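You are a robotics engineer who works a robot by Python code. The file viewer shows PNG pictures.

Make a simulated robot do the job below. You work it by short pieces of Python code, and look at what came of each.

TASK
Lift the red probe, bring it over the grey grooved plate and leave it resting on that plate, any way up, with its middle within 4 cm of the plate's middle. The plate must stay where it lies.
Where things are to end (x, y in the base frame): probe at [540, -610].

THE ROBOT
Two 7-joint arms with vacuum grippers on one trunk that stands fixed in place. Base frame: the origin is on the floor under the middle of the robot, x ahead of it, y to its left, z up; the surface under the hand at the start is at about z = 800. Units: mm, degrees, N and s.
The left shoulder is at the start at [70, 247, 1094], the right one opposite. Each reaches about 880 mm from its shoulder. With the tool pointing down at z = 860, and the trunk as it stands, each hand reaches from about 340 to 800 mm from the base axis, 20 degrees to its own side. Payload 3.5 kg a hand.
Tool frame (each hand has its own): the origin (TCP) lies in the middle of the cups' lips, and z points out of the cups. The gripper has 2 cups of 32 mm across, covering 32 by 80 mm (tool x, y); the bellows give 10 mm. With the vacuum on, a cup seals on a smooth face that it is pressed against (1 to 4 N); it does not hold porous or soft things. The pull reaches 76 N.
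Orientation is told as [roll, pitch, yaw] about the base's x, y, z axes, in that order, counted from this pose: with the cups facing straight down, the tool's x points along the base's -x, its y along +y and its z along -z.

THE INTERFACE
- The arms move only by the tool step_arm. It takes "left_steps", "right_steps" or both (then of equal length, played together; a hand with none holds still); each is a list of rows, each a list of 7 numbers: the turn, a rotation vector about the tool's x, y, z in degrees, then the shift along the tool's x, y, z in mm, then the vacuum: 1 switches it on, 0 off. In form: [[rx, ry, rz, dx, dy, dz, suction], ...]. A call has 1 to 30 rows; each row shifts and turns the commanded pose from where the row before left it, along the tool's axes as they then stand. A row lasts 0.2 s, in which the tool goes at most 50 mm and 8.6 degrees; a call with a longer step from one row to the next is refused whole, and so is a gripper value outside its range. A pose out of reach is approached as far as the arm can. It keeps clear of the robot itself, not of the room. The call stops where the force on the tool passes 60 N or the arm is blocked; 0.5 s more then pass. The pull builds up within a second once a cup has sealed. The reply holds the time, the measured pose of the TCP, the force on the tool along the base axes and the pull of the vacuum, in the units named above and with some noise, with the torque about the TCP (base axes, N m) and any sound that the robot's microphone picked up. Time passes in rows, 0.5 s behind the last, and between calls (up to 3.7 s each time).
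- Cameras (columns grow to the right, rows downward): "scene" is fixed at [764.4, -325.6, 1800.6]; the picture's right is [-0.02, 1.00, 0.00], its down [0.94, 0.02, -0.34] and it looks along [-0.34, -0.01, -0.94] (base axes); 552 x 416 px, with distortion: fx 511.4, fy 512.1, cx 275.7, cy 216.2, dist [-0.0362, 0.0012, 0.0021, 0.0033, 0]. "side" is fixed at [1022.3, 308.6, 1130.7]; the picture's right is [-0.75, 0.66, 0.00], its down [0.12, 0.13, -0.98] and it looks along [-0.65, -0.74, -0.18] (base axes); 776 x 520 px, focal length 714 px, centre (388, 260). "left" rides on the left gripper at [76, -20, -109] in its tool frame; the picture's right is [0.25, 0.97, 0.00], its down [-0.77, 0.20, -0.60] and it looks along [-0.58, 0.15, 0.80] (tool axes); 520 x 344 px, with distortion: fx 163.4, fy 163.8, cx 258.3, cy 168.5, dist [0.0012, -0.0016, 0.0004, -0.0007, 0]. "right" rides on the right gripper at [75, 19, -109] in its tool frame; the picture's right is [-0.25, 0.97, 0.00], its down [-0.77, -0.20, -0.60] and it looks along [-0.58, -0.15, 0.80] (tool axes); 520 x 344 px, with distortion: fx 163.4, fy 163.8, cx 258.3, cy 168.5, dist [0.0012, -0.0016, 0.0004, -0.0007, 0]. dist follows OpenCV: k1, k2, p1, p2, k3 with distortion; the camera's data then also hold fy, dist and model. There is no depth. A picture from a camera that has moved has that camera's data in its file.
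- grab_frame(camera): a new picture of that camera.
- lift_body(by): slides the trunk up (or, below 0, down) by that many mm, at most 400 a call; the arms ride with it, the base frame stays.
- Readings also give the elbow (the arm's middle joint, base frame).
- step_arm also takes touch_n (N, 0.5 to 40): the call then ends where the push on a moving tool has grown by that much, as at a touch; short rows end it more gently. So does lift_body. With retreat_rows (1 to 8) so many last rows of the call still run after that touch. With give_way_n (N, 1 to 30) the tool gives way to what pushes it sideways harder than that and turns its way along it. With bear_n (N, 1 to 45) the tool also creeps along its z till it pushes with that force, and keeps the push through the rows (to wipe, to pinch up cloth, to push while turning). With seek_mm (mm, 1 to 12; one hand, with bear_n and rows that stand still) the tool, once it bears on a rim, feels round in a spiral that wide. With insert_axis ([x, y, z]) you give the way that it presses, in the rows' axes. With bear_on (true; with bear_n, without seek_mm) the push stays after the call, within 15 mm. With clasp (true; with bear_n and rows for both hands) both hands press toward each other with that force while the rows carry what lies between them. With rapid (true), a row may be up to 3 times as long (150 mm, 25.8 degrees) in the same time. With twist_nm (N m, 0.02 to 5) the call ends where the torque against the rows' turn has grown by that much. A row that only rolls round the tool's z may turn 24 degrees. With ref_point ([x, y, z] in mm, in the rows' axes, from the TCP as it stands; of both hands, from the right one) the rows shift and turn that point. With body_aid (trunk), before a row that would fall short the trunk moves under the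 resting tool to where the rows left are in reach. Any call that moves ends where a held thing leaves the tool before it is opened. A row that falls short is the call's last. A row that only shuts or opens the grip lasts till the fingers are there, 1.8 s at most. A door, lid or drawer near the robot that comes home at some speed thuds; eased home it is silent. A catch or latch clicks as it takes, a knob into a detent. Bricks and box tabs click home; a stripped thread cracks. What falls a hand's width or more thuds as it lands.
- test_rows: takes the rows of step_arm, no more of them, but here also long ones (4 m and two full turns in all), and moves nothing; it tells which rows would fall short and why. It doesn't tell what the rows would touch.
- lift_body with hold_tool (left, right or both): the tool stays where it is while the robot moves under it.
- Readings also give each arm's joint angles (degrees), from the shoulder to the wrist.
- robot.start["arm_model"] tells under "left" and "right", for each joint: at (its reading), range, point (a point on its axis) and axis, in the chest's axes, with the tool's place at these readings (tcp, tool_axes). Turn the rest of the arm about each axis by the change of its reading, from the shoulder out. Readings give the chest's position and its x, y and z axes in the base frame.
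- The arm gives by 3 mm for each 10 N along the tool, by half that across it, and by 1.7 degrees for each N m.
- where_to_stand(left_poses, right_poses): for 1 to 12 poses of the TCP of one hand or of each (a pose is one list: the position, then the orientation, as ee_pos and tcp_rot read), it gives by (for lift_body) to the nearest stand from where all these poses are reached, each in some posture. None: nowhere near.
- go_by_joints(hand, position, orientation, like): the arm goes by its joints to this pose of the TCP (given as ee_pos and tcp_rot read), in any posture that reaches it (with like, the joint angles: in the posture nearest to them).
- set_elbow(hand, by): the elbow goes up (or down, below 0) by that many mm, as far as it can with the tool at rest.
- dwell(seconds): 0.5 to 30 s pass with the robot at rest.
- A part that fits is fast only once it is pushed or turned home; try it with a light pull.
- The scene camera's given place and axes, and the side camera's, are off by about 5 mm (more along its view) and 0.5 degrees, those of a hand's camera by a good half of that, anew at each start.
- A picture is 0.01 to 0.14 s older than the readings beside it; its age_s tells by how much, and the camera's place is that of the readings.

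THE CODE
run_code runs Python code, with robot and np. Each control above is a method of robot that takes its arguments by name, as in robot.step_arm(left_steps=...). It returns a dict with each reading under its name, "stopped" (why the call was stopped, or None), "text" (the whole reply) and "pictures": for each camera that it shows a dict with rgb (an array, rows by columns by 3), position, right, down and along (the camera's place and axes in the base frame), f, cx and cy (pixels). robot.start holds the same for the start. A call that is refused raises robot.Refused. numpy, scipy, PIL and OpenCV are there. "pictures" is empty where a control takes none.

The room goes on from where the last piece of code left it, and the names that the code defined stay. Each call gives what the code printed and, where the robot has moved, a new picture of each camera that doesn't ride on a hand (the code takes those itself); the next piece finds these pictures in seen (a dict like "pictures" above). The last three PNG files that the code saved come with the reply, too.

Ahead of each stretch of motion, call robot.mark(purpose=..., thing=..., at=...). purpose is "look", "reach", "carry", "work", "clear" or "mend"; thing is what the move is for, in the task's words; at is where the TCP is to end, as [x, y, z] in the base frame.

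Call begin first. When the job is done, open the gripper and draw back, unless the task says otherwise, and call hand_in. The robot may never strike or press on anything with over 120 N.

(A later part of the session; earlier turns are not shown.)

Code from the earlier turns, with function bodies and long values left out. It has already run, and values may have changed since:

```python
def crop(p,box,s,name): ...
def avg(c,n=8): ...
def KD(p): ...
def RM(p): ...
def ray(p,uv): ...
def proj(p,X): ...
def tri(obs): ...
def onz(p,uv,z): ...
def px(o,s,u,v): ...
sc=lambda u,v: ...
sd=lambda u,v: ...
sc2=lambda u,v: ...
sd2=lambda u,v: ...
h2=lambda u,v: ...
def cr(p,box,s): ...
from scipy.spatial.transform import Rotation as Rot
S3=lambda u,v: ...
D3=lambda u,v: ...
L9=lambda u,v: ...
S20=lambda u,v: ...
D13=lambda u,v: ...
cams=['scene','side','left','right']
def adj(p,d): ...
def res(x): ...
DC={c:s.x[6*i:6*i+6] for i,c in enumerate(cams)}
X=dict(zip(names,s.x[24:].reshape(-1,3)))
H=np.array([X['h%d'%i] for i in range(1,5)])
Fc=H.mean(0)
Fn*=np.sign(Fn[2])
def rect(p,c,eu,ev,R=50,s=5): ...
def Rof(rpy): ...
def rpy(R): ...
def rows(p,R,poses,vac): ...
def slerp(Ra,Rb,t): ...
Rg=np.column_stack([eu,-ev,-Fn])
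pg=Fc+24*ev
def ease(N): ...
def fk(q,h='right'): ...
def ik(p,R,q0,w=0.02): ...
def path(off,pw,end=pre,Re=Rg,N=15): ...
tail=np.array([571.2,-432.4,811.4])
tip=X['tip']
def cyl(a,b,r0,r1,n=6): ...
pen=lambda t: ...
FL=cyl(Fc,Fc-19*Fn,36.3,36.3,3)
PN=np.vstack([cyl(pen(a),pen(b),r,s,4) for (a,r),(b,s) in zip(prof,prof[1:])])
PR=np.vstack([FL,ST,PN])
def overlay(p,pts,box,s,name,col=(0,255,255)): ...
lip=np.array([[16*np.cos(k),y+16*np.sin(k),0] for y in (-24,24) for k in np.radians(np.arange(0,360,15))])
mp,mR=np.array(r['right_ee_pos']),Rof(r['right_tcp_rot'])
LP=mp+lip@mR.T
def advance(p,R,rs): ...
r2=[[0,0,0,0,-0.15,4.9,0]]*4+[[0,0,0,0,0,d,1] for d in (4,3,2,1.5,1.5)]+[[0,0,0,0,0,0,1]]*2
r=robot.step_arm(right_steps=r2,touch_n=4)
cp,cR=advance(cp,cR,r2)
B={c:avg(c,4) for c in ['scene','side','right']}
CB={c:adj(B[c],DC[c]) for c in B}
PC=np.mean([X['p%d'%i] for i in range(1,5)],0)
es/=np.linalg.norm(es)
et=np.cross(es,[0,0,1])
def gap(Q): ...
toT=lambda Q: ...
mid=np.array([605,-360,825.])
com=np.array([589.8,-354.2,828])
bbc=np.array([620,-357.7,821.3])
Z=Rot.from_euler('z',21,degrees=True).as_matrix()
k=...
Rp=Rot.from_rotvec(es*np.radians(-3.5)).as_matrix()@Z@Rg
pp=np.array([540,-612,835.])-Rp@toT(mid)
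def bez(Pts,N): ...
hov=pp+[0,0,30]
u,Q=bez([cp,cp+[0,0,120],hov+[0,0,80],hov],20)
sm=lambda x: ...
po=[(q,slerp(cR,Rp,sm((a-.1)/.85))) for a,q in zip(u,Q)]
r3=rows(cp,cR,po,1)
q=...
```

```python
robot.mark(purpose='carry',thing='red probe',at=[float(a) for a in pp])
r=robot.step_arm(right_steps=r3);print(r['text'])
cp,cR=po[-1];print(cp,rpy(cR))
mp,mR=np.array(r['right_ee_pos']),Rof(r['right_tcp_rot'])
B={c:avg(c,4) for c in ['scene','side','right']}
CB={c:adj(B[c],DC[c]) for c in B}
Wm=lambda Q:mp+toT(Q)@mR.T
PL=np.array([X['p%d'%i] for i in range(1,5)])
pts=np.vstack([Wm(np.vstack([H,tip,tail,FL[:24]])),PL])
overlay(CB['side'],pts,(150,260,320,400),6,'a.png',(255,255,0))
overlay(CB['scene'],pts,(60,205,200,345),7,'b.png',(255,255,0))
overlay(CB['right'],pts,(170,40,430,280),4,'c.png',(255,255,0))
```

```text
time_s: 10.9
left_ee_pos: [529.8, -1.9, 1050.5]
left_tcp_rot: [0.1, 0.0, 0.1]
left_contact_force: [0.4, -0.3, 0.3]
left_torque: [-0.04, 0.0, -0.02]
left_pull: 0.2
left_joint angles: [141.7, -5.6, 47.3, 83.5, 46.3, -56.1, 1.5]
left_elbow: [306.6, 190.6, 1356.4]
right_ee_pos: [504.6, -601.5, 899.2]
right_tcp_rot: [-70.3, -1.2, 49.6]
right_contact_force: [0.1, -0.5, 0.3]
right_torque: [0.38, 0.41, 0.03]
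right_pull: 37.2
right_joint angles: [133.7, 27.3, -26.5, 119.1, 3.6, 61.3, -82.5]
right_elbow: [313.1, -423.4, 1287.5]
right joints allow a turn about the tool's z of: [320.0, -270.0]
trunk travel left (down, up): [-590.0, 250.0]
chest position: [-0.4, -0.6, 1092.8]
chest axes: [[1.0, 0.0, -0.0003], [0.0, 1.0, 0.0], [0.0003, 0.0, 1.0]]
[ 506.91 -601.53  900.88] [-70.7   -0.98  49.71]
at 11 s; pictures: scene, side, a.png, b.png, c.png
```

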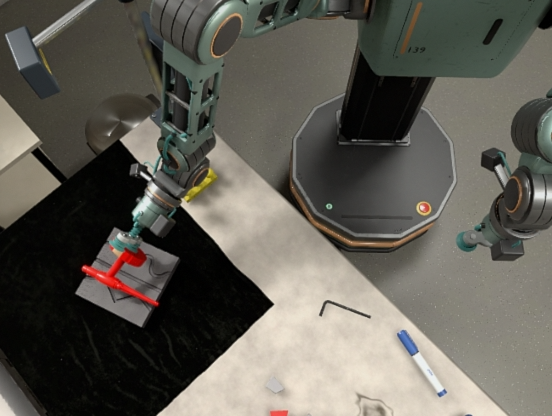

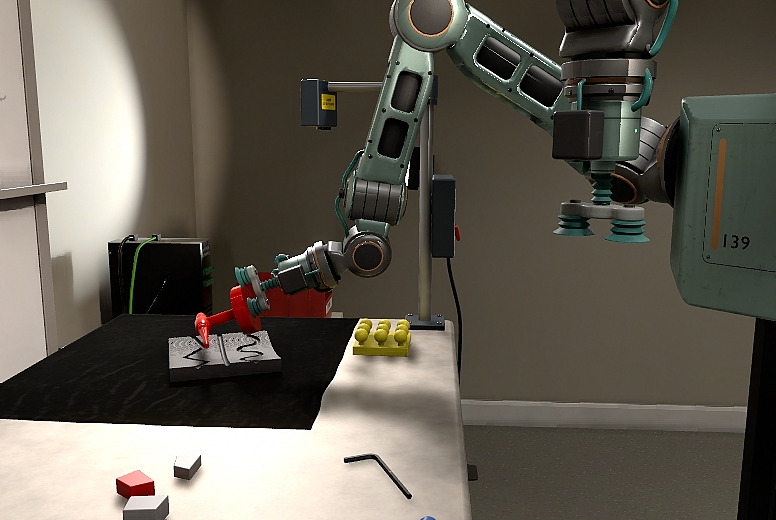

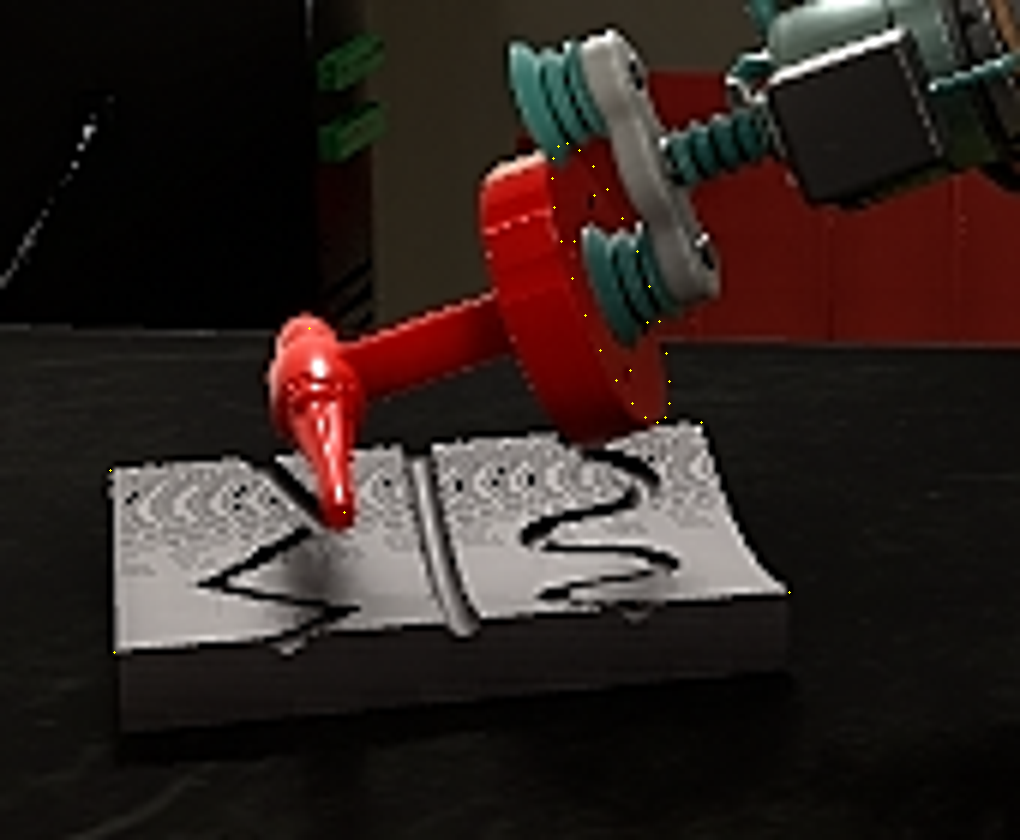

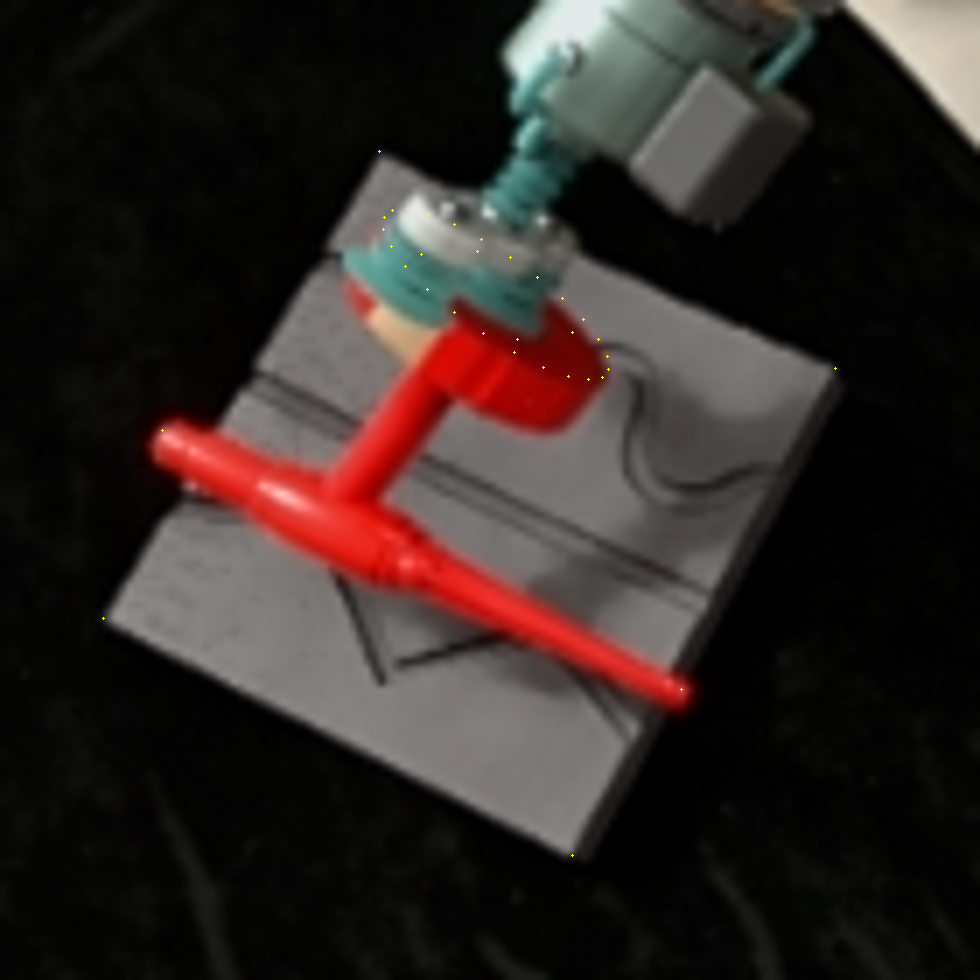

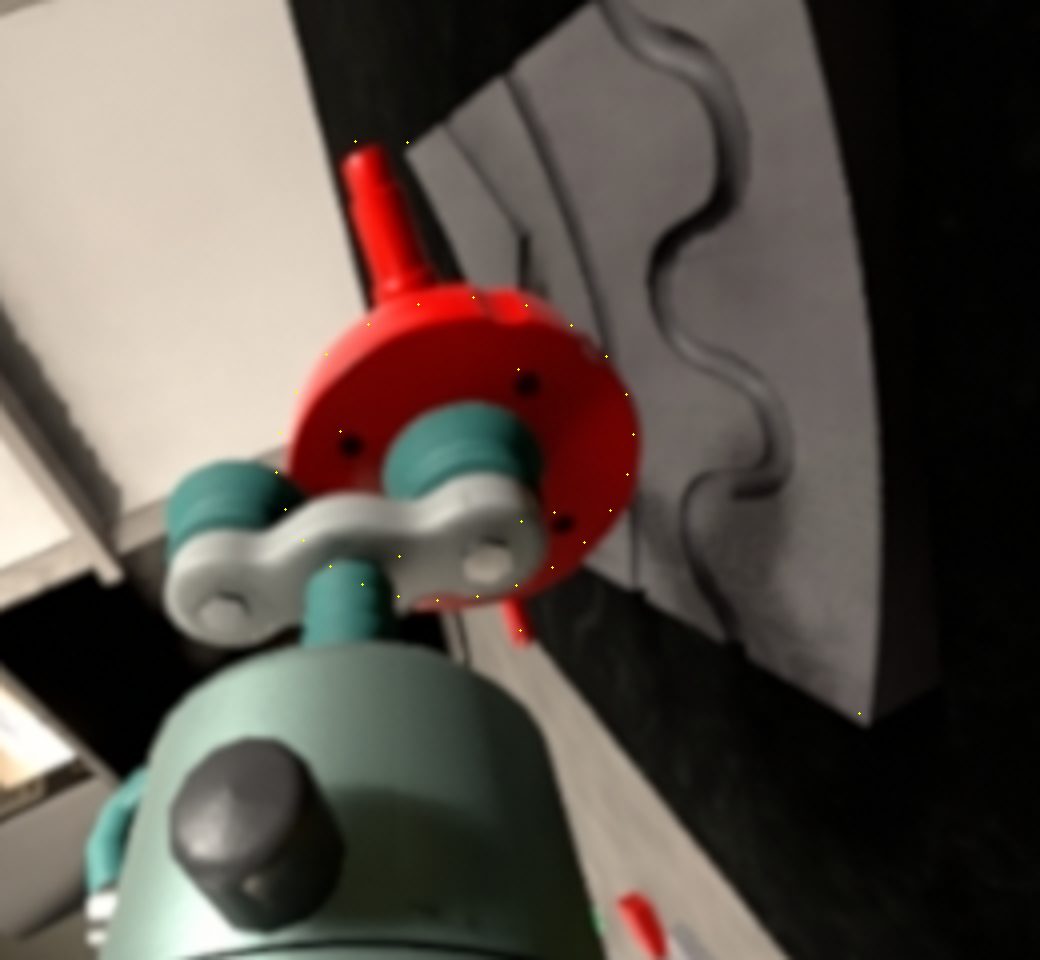

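```python
robot.mark(purpose='carry',thing='red probe',at=[float(a) for a in pp])
dz=np.cumsum([4,4.8,4.2,3,2,2,2,2,2,1.5,1.5,1.5,1.5])
po=[(cp-[0,0,d],cR) for d in dz]
r=robot.step_arm(right_steps=rows(cp,cR,po,1),touch_n=2.5);print(r['text'])
mp,mR=np.array(r['right_ee_pos']),Rof(r['right_tcp_rot'])
B={c:avg(c,4) for c in ['scene','side','right']}
CB={c:adj(B[c],DC[c]) for c in B}
g=gap(Wm(PN));print(gap(Wm(FL)).min(),[g[i*k:(i+1)*k].min().round(1) for i in range(8)])
pts=np.vstack([Wm(np.vstack([H,tip,tail])),PL])
overlay(CB['side'],pts,(150,260,320,400),6,'a.png',(255,255,0))
overlay(CB['scene'],pts,(60,205,200,345),7,'b.png',(255,255,0))
overlay(CB['right'],pts,(170,40,430,280),4,'c.png',(255,255,0))
```

```text
time_s: 13.7
left_ee_pos: [529.3, -1.7, 1050.8]
left_tcp_rot: [0.1, 0.0, 0.1]
left_contact_force: [-0.9, 0.0, -0.2]
left_torque: [0.01, 0.0, 0.01]
left_pull: 0.0
left_joint angles: [141.6, -5.6, 47.3, 83.5, 46.3, -56.0, 1.5]
left_elbow: [306.6, 190.6, 1356.4]
right_ee_pos: [506.6, -600.5, 871.9]
right_tcp_rot: [-70.4, -1.1, 49.6]
right_contact_force: [-0.1, -1.5, 2.4]
right_torque: [0.3, 0.41, 0.03]
right_pull: 38.3
right_joint angles: [129.0, 29.4, -23.3, 117.0, 5.7, 63.9, -81.2]
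right_elbow: [328.5, -436.4, 1265.4]
right joints allow a turn about the tool's z of: [330.0, -200.0]
trunk travel left (down, up): [-590.0, 250.0]
chest position: [0.5, 0.2, 1093.2]
chest axes: [[1.0, 0.0, 0.0002], [0.0, 1.0, -0.0002], [-0.0002, 0.0002, 1.0]]
stopped in row 12 (right hand): the force on the tool changed by as much as was asked; the commanded pose now lies on the row's line, as far along as the tool got
1.0316579473349066 [np.float64(1.8), np.float64(3.6), np.float64(4.3), np.float64(4.3), np.float64(4.3), np.float64(5.9), np.float64(7.5), np.float64(2.2)]
at 14 s; pictures: scene, side, a.png, b.png, c.png
```

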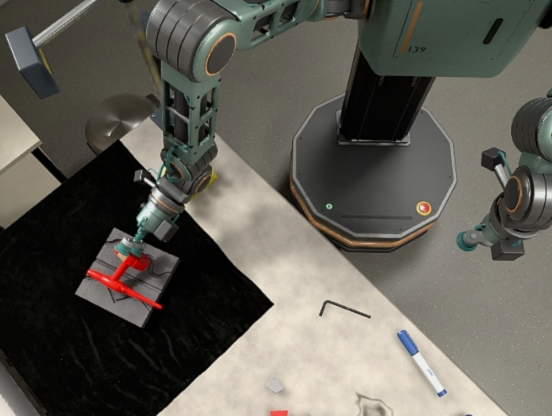

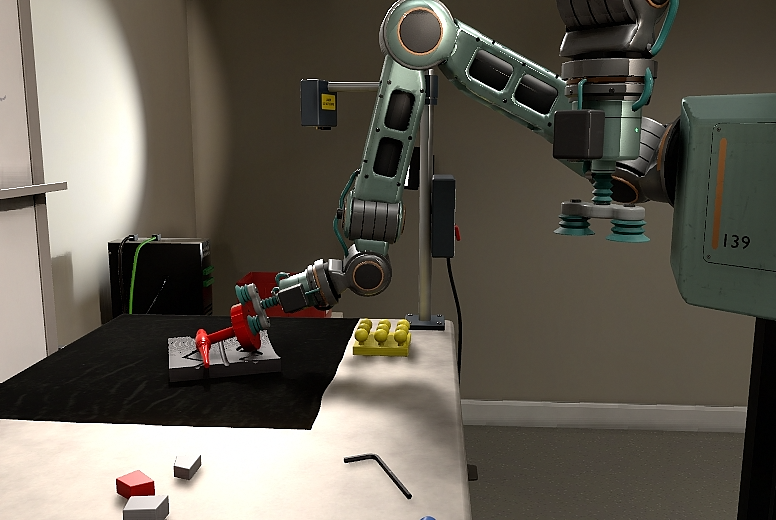

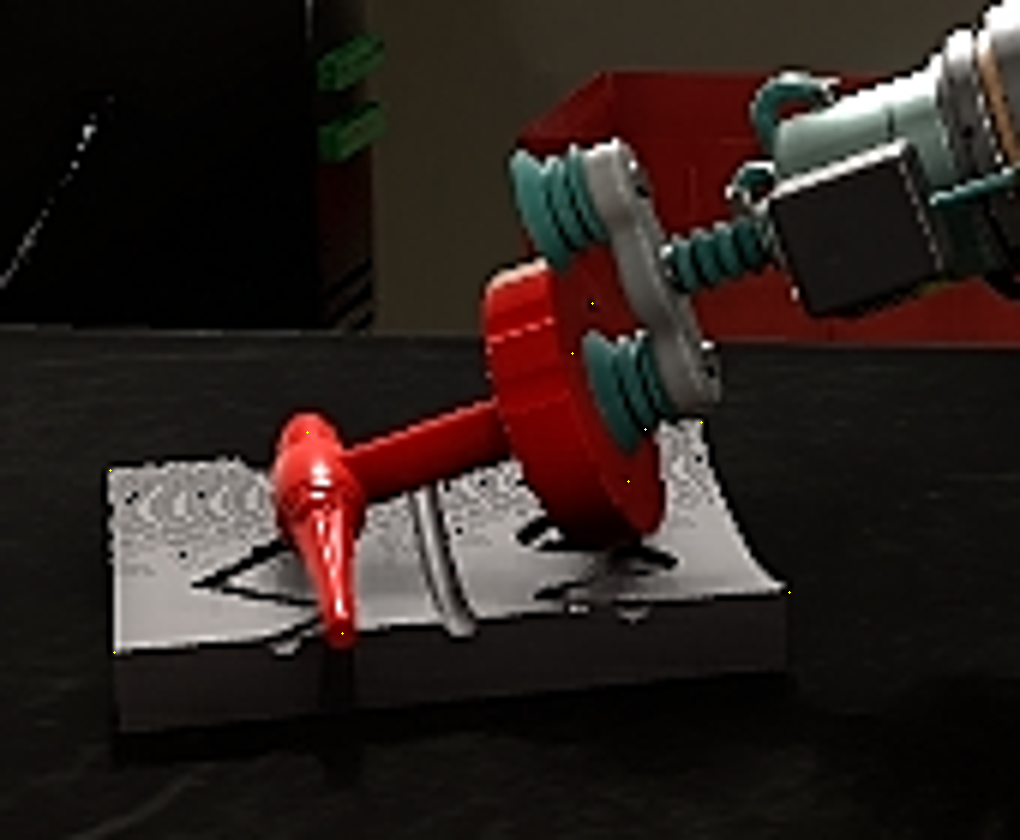

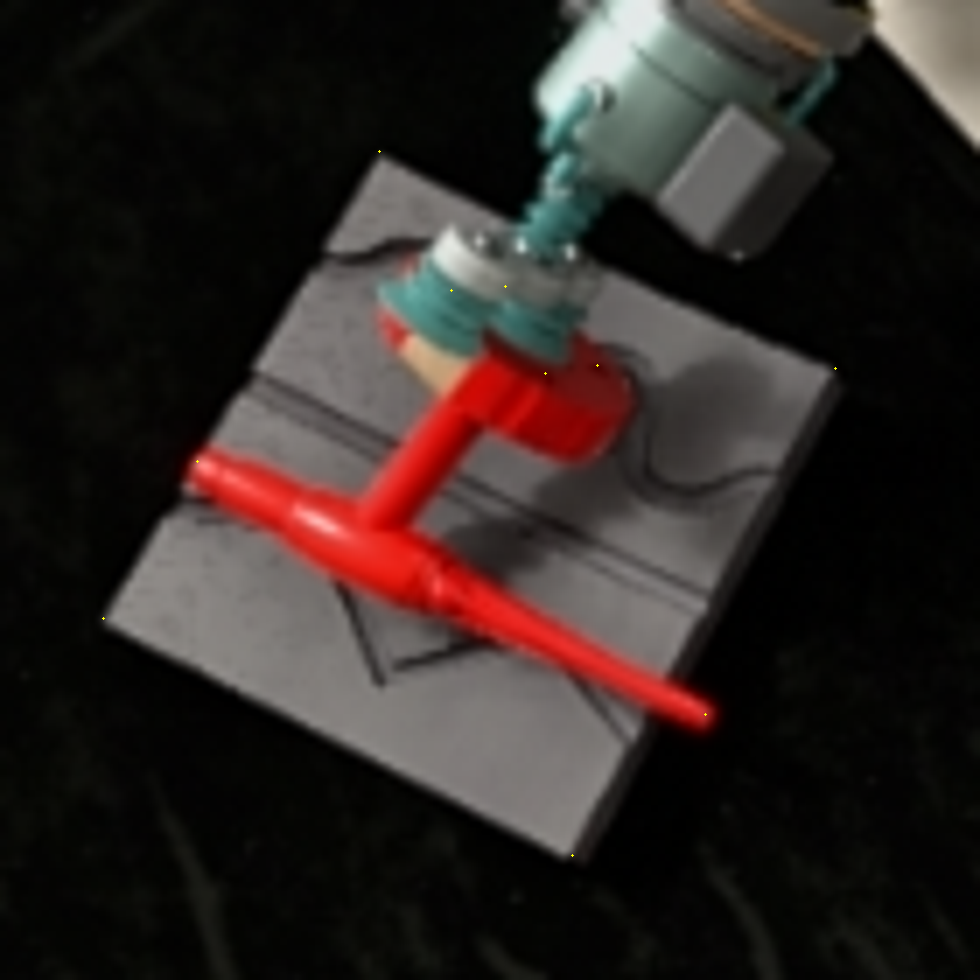

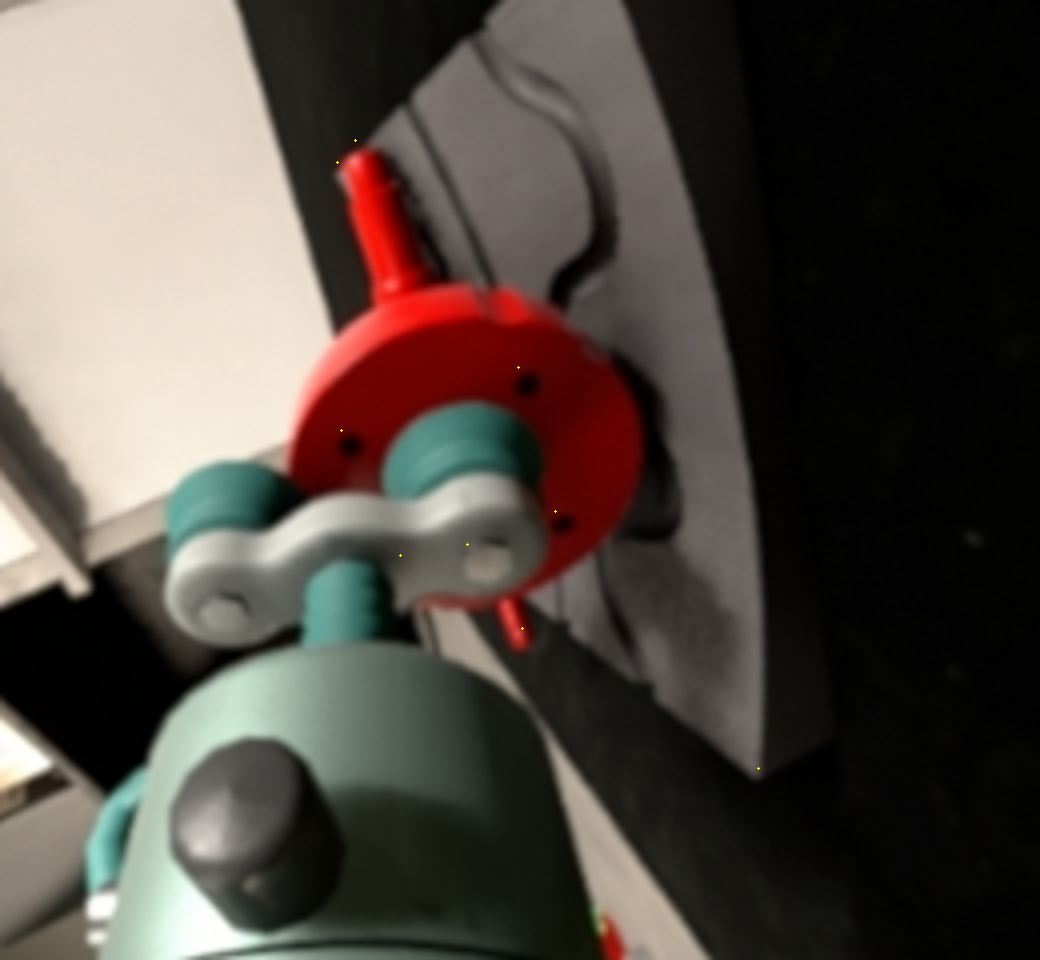

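```python
n_=-cR[:,2]
end=mp+55*n_+[0,0,100]
u,Q=bez([mp,mp+45*n_,end-[0,0,70],end],11)
r5=[[0,0,0,0,0,0,0]]*4+rows(mp,cR,[(q,cR) for q in Q],0)
t=robot.test_rows(right_steps=r5)['text'];print(t,end,end+190*n_)
if t.startswith('every'):
    robot.mark(purpose='clear',thing='red probe',at=[float(a) for a in end])
    r=robot.step_arm(right_steps=r5);print(r['text'])
    B={c:avg(c,4) for c in ['scene','side','right']}
    CB={c:adj(B[c],DC[c]) for c in B}
    overlay(CB['side'],pts,(150,260,320,400),6,'a.png',(255,255,0))
    overlay(CB['scene'],pts,(60,205,200,345),7,'b.png',(255,255,0))
```

```text
every row is in reach [ 466.8  -567.17  990.08] [ 329.32 -452.04 1052.88]
time_s: 17.2
left_ee_pos: [529.4, -1.9, 1050.7]
left_tcp_rot: [0.1, 0.0, 0.1]
left_contact_force: [0.0, -0.2, 0.0]
left_torque: [-0.01, -0.01, 0.0]
left_pull: 0.0
left_joint angles: [141.6, -5.6, 47.3, 83.5, 46.3, -56.0, 1.5]
left_elbow: [306.6, 190.6, 1356.4]
right_ee_pos: [464.6, -568.9, 992.3]
right_tcp_rot: [-70.3, -1.5, 49.6]
right_contact_force: [0.7, -0.4, 0.3]
right_torque: [-0.03, 0.02, 0.03]
right_pull: 0.1
right_joint angles: [151.7, 19.3, -33.4, 132.8, 2.5, 56.7, -84.6]
right_elbow: [250.1, -379.4, 1374.4]
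right joints allow a turn about the tool's z of: [270.0, -110.0]
trunk travel left (down, up): [-590.0, 250.0]
chest position: [0.6, -0.0, 1093.1]
chest axes: [[1.0, 0.0, 0.0001], [0.0, 1.0, 0.0], [-0.0001, 0.0, 1.0]]
at 17 s; pictures: scene, side, a.png, b.png
```

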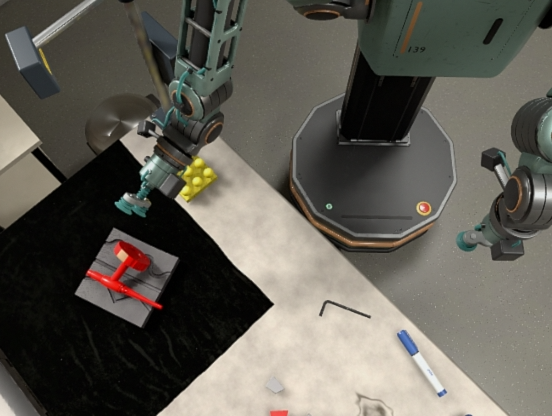

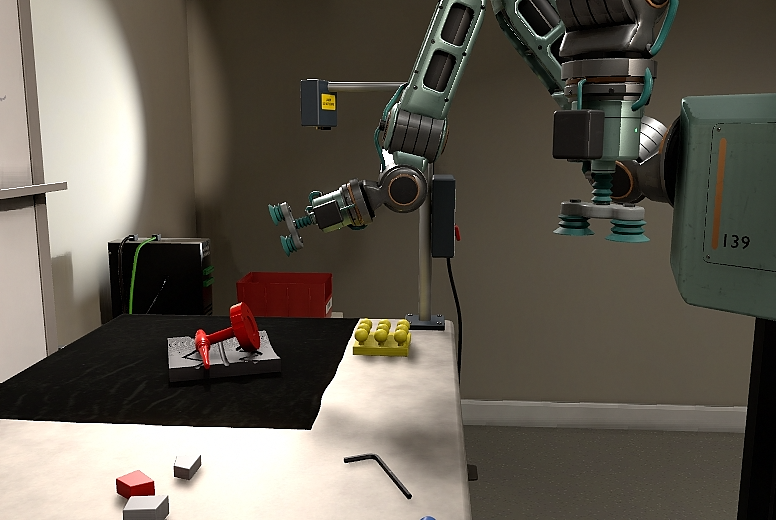

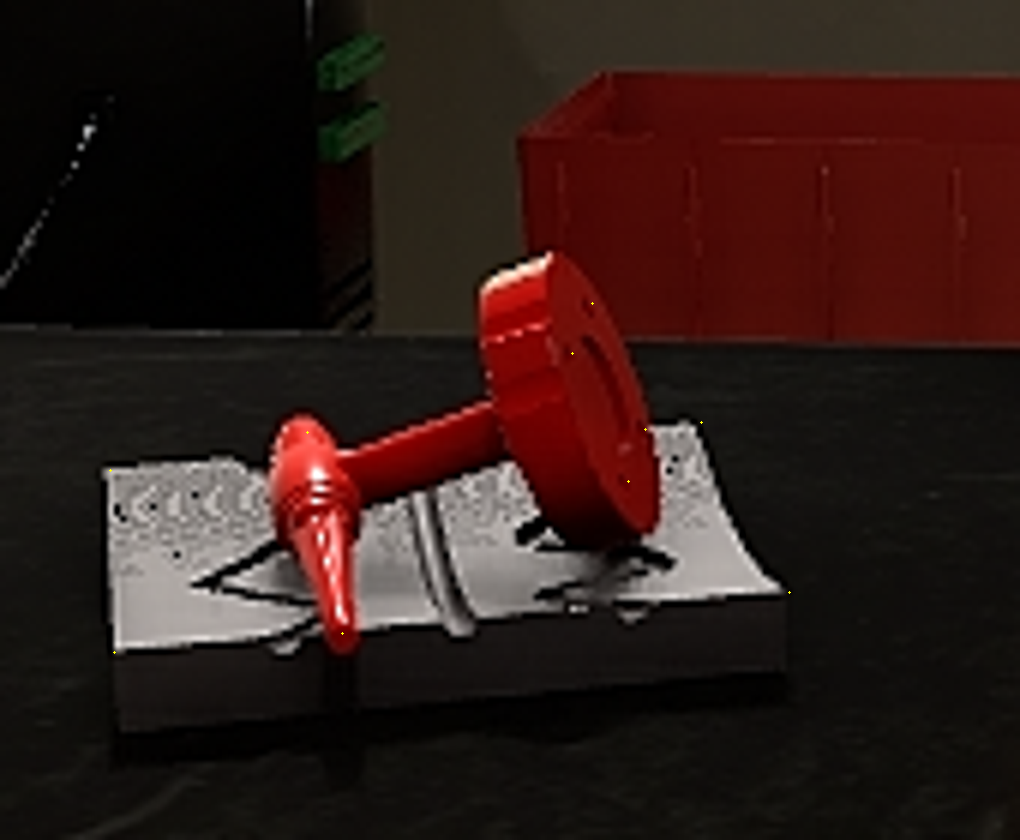

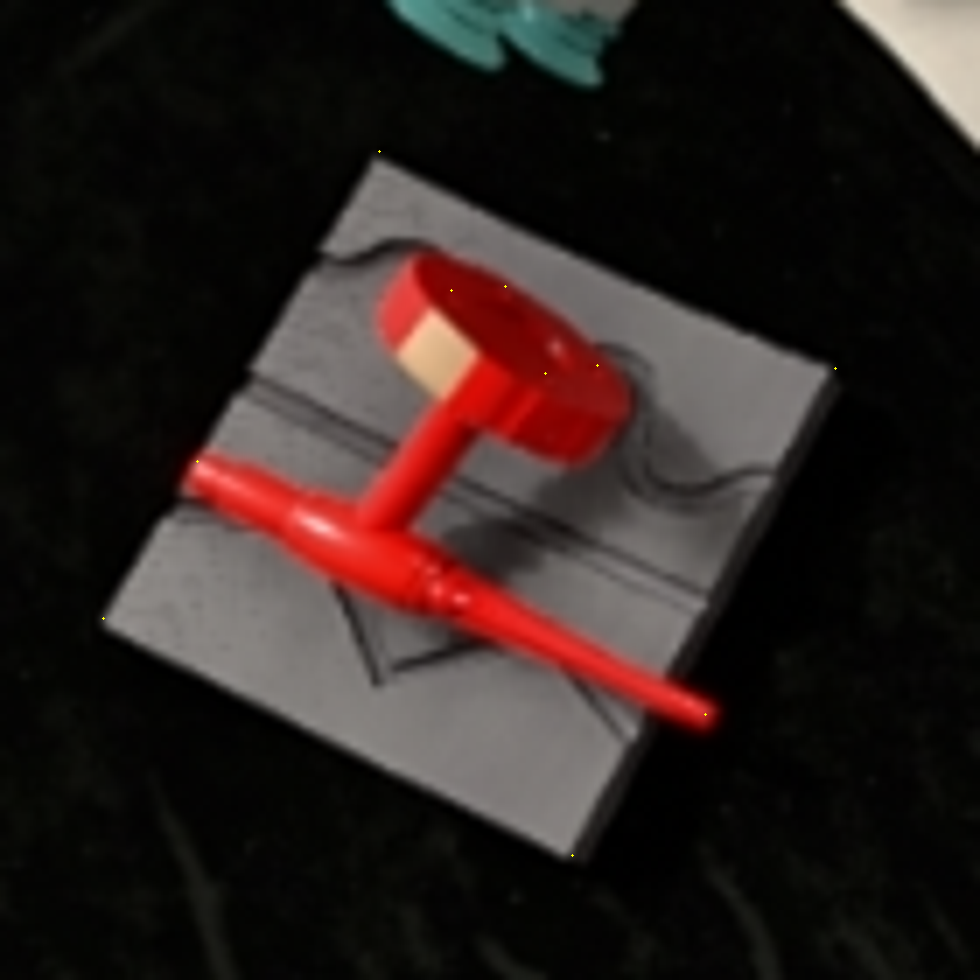

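```python
s7=lambda u,v:px((60,205),7,u,v);d6=lambda u,v:px((150,260),6,u,v)
E={c:avg(c,4) for c in ['scene','side']}
print('change',np.abs(E['side']['rgb'][295:385,160:290]-B['side']['rgb'][295:385,160:290]).mean())
now=np.array([tri([(CB['scene'],s7(*a)),(CB['side'],d6(*b))])[0] for a,b in [((708,717),(342,640)),((194,470),(301,434)),((524,332),(606,392))]])
ref=np.array([tip,tail,Fc]);Rf=Rot.align_vectors(now-now.mean(0),ref-ref.mean(0))[0]
T=lambda Q:Rf.apply(Q-ref.mean(0))+now.mean(0)
PL2=np.array([onz(CB['scene'],s7(*a),817.7) for a in [(375,154),(833,371),(569,859),(100,623)]])
print('plate',PL2.mean(0),'shift',(PL2-PL).mean(0))
for n,c in [('mass',T(com)),('own box',T(bbc)),('box',(T(PR).max(0)+T(PR).min(0))/2)]:
    print(n,c,np.linalg.norm(c[:2]-PL2.mean(0)[:2]).round(1),np.linalg.norm(c[:2]-[540,-610]).round(1))
print('lowest',T(PR)[:,2].min())
```

```text
change 0.4126851851851852
plate [ 540.82 -614.72  817.7 ] shift [ 0.87 -0.87 -0.03]
mass [ 524.4  -611.21  838.76] 16.8 15.7
own box [ 554.04 -603.52  833.15] 17.3 15.5
box [ 541.17 -616.26  846.02] 1.6 6.4
lowest 808.6697903694576
at 17 s; pictures: none, as the robot has not moved
```

Request:
hand_in()

```text
Handed in.
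```

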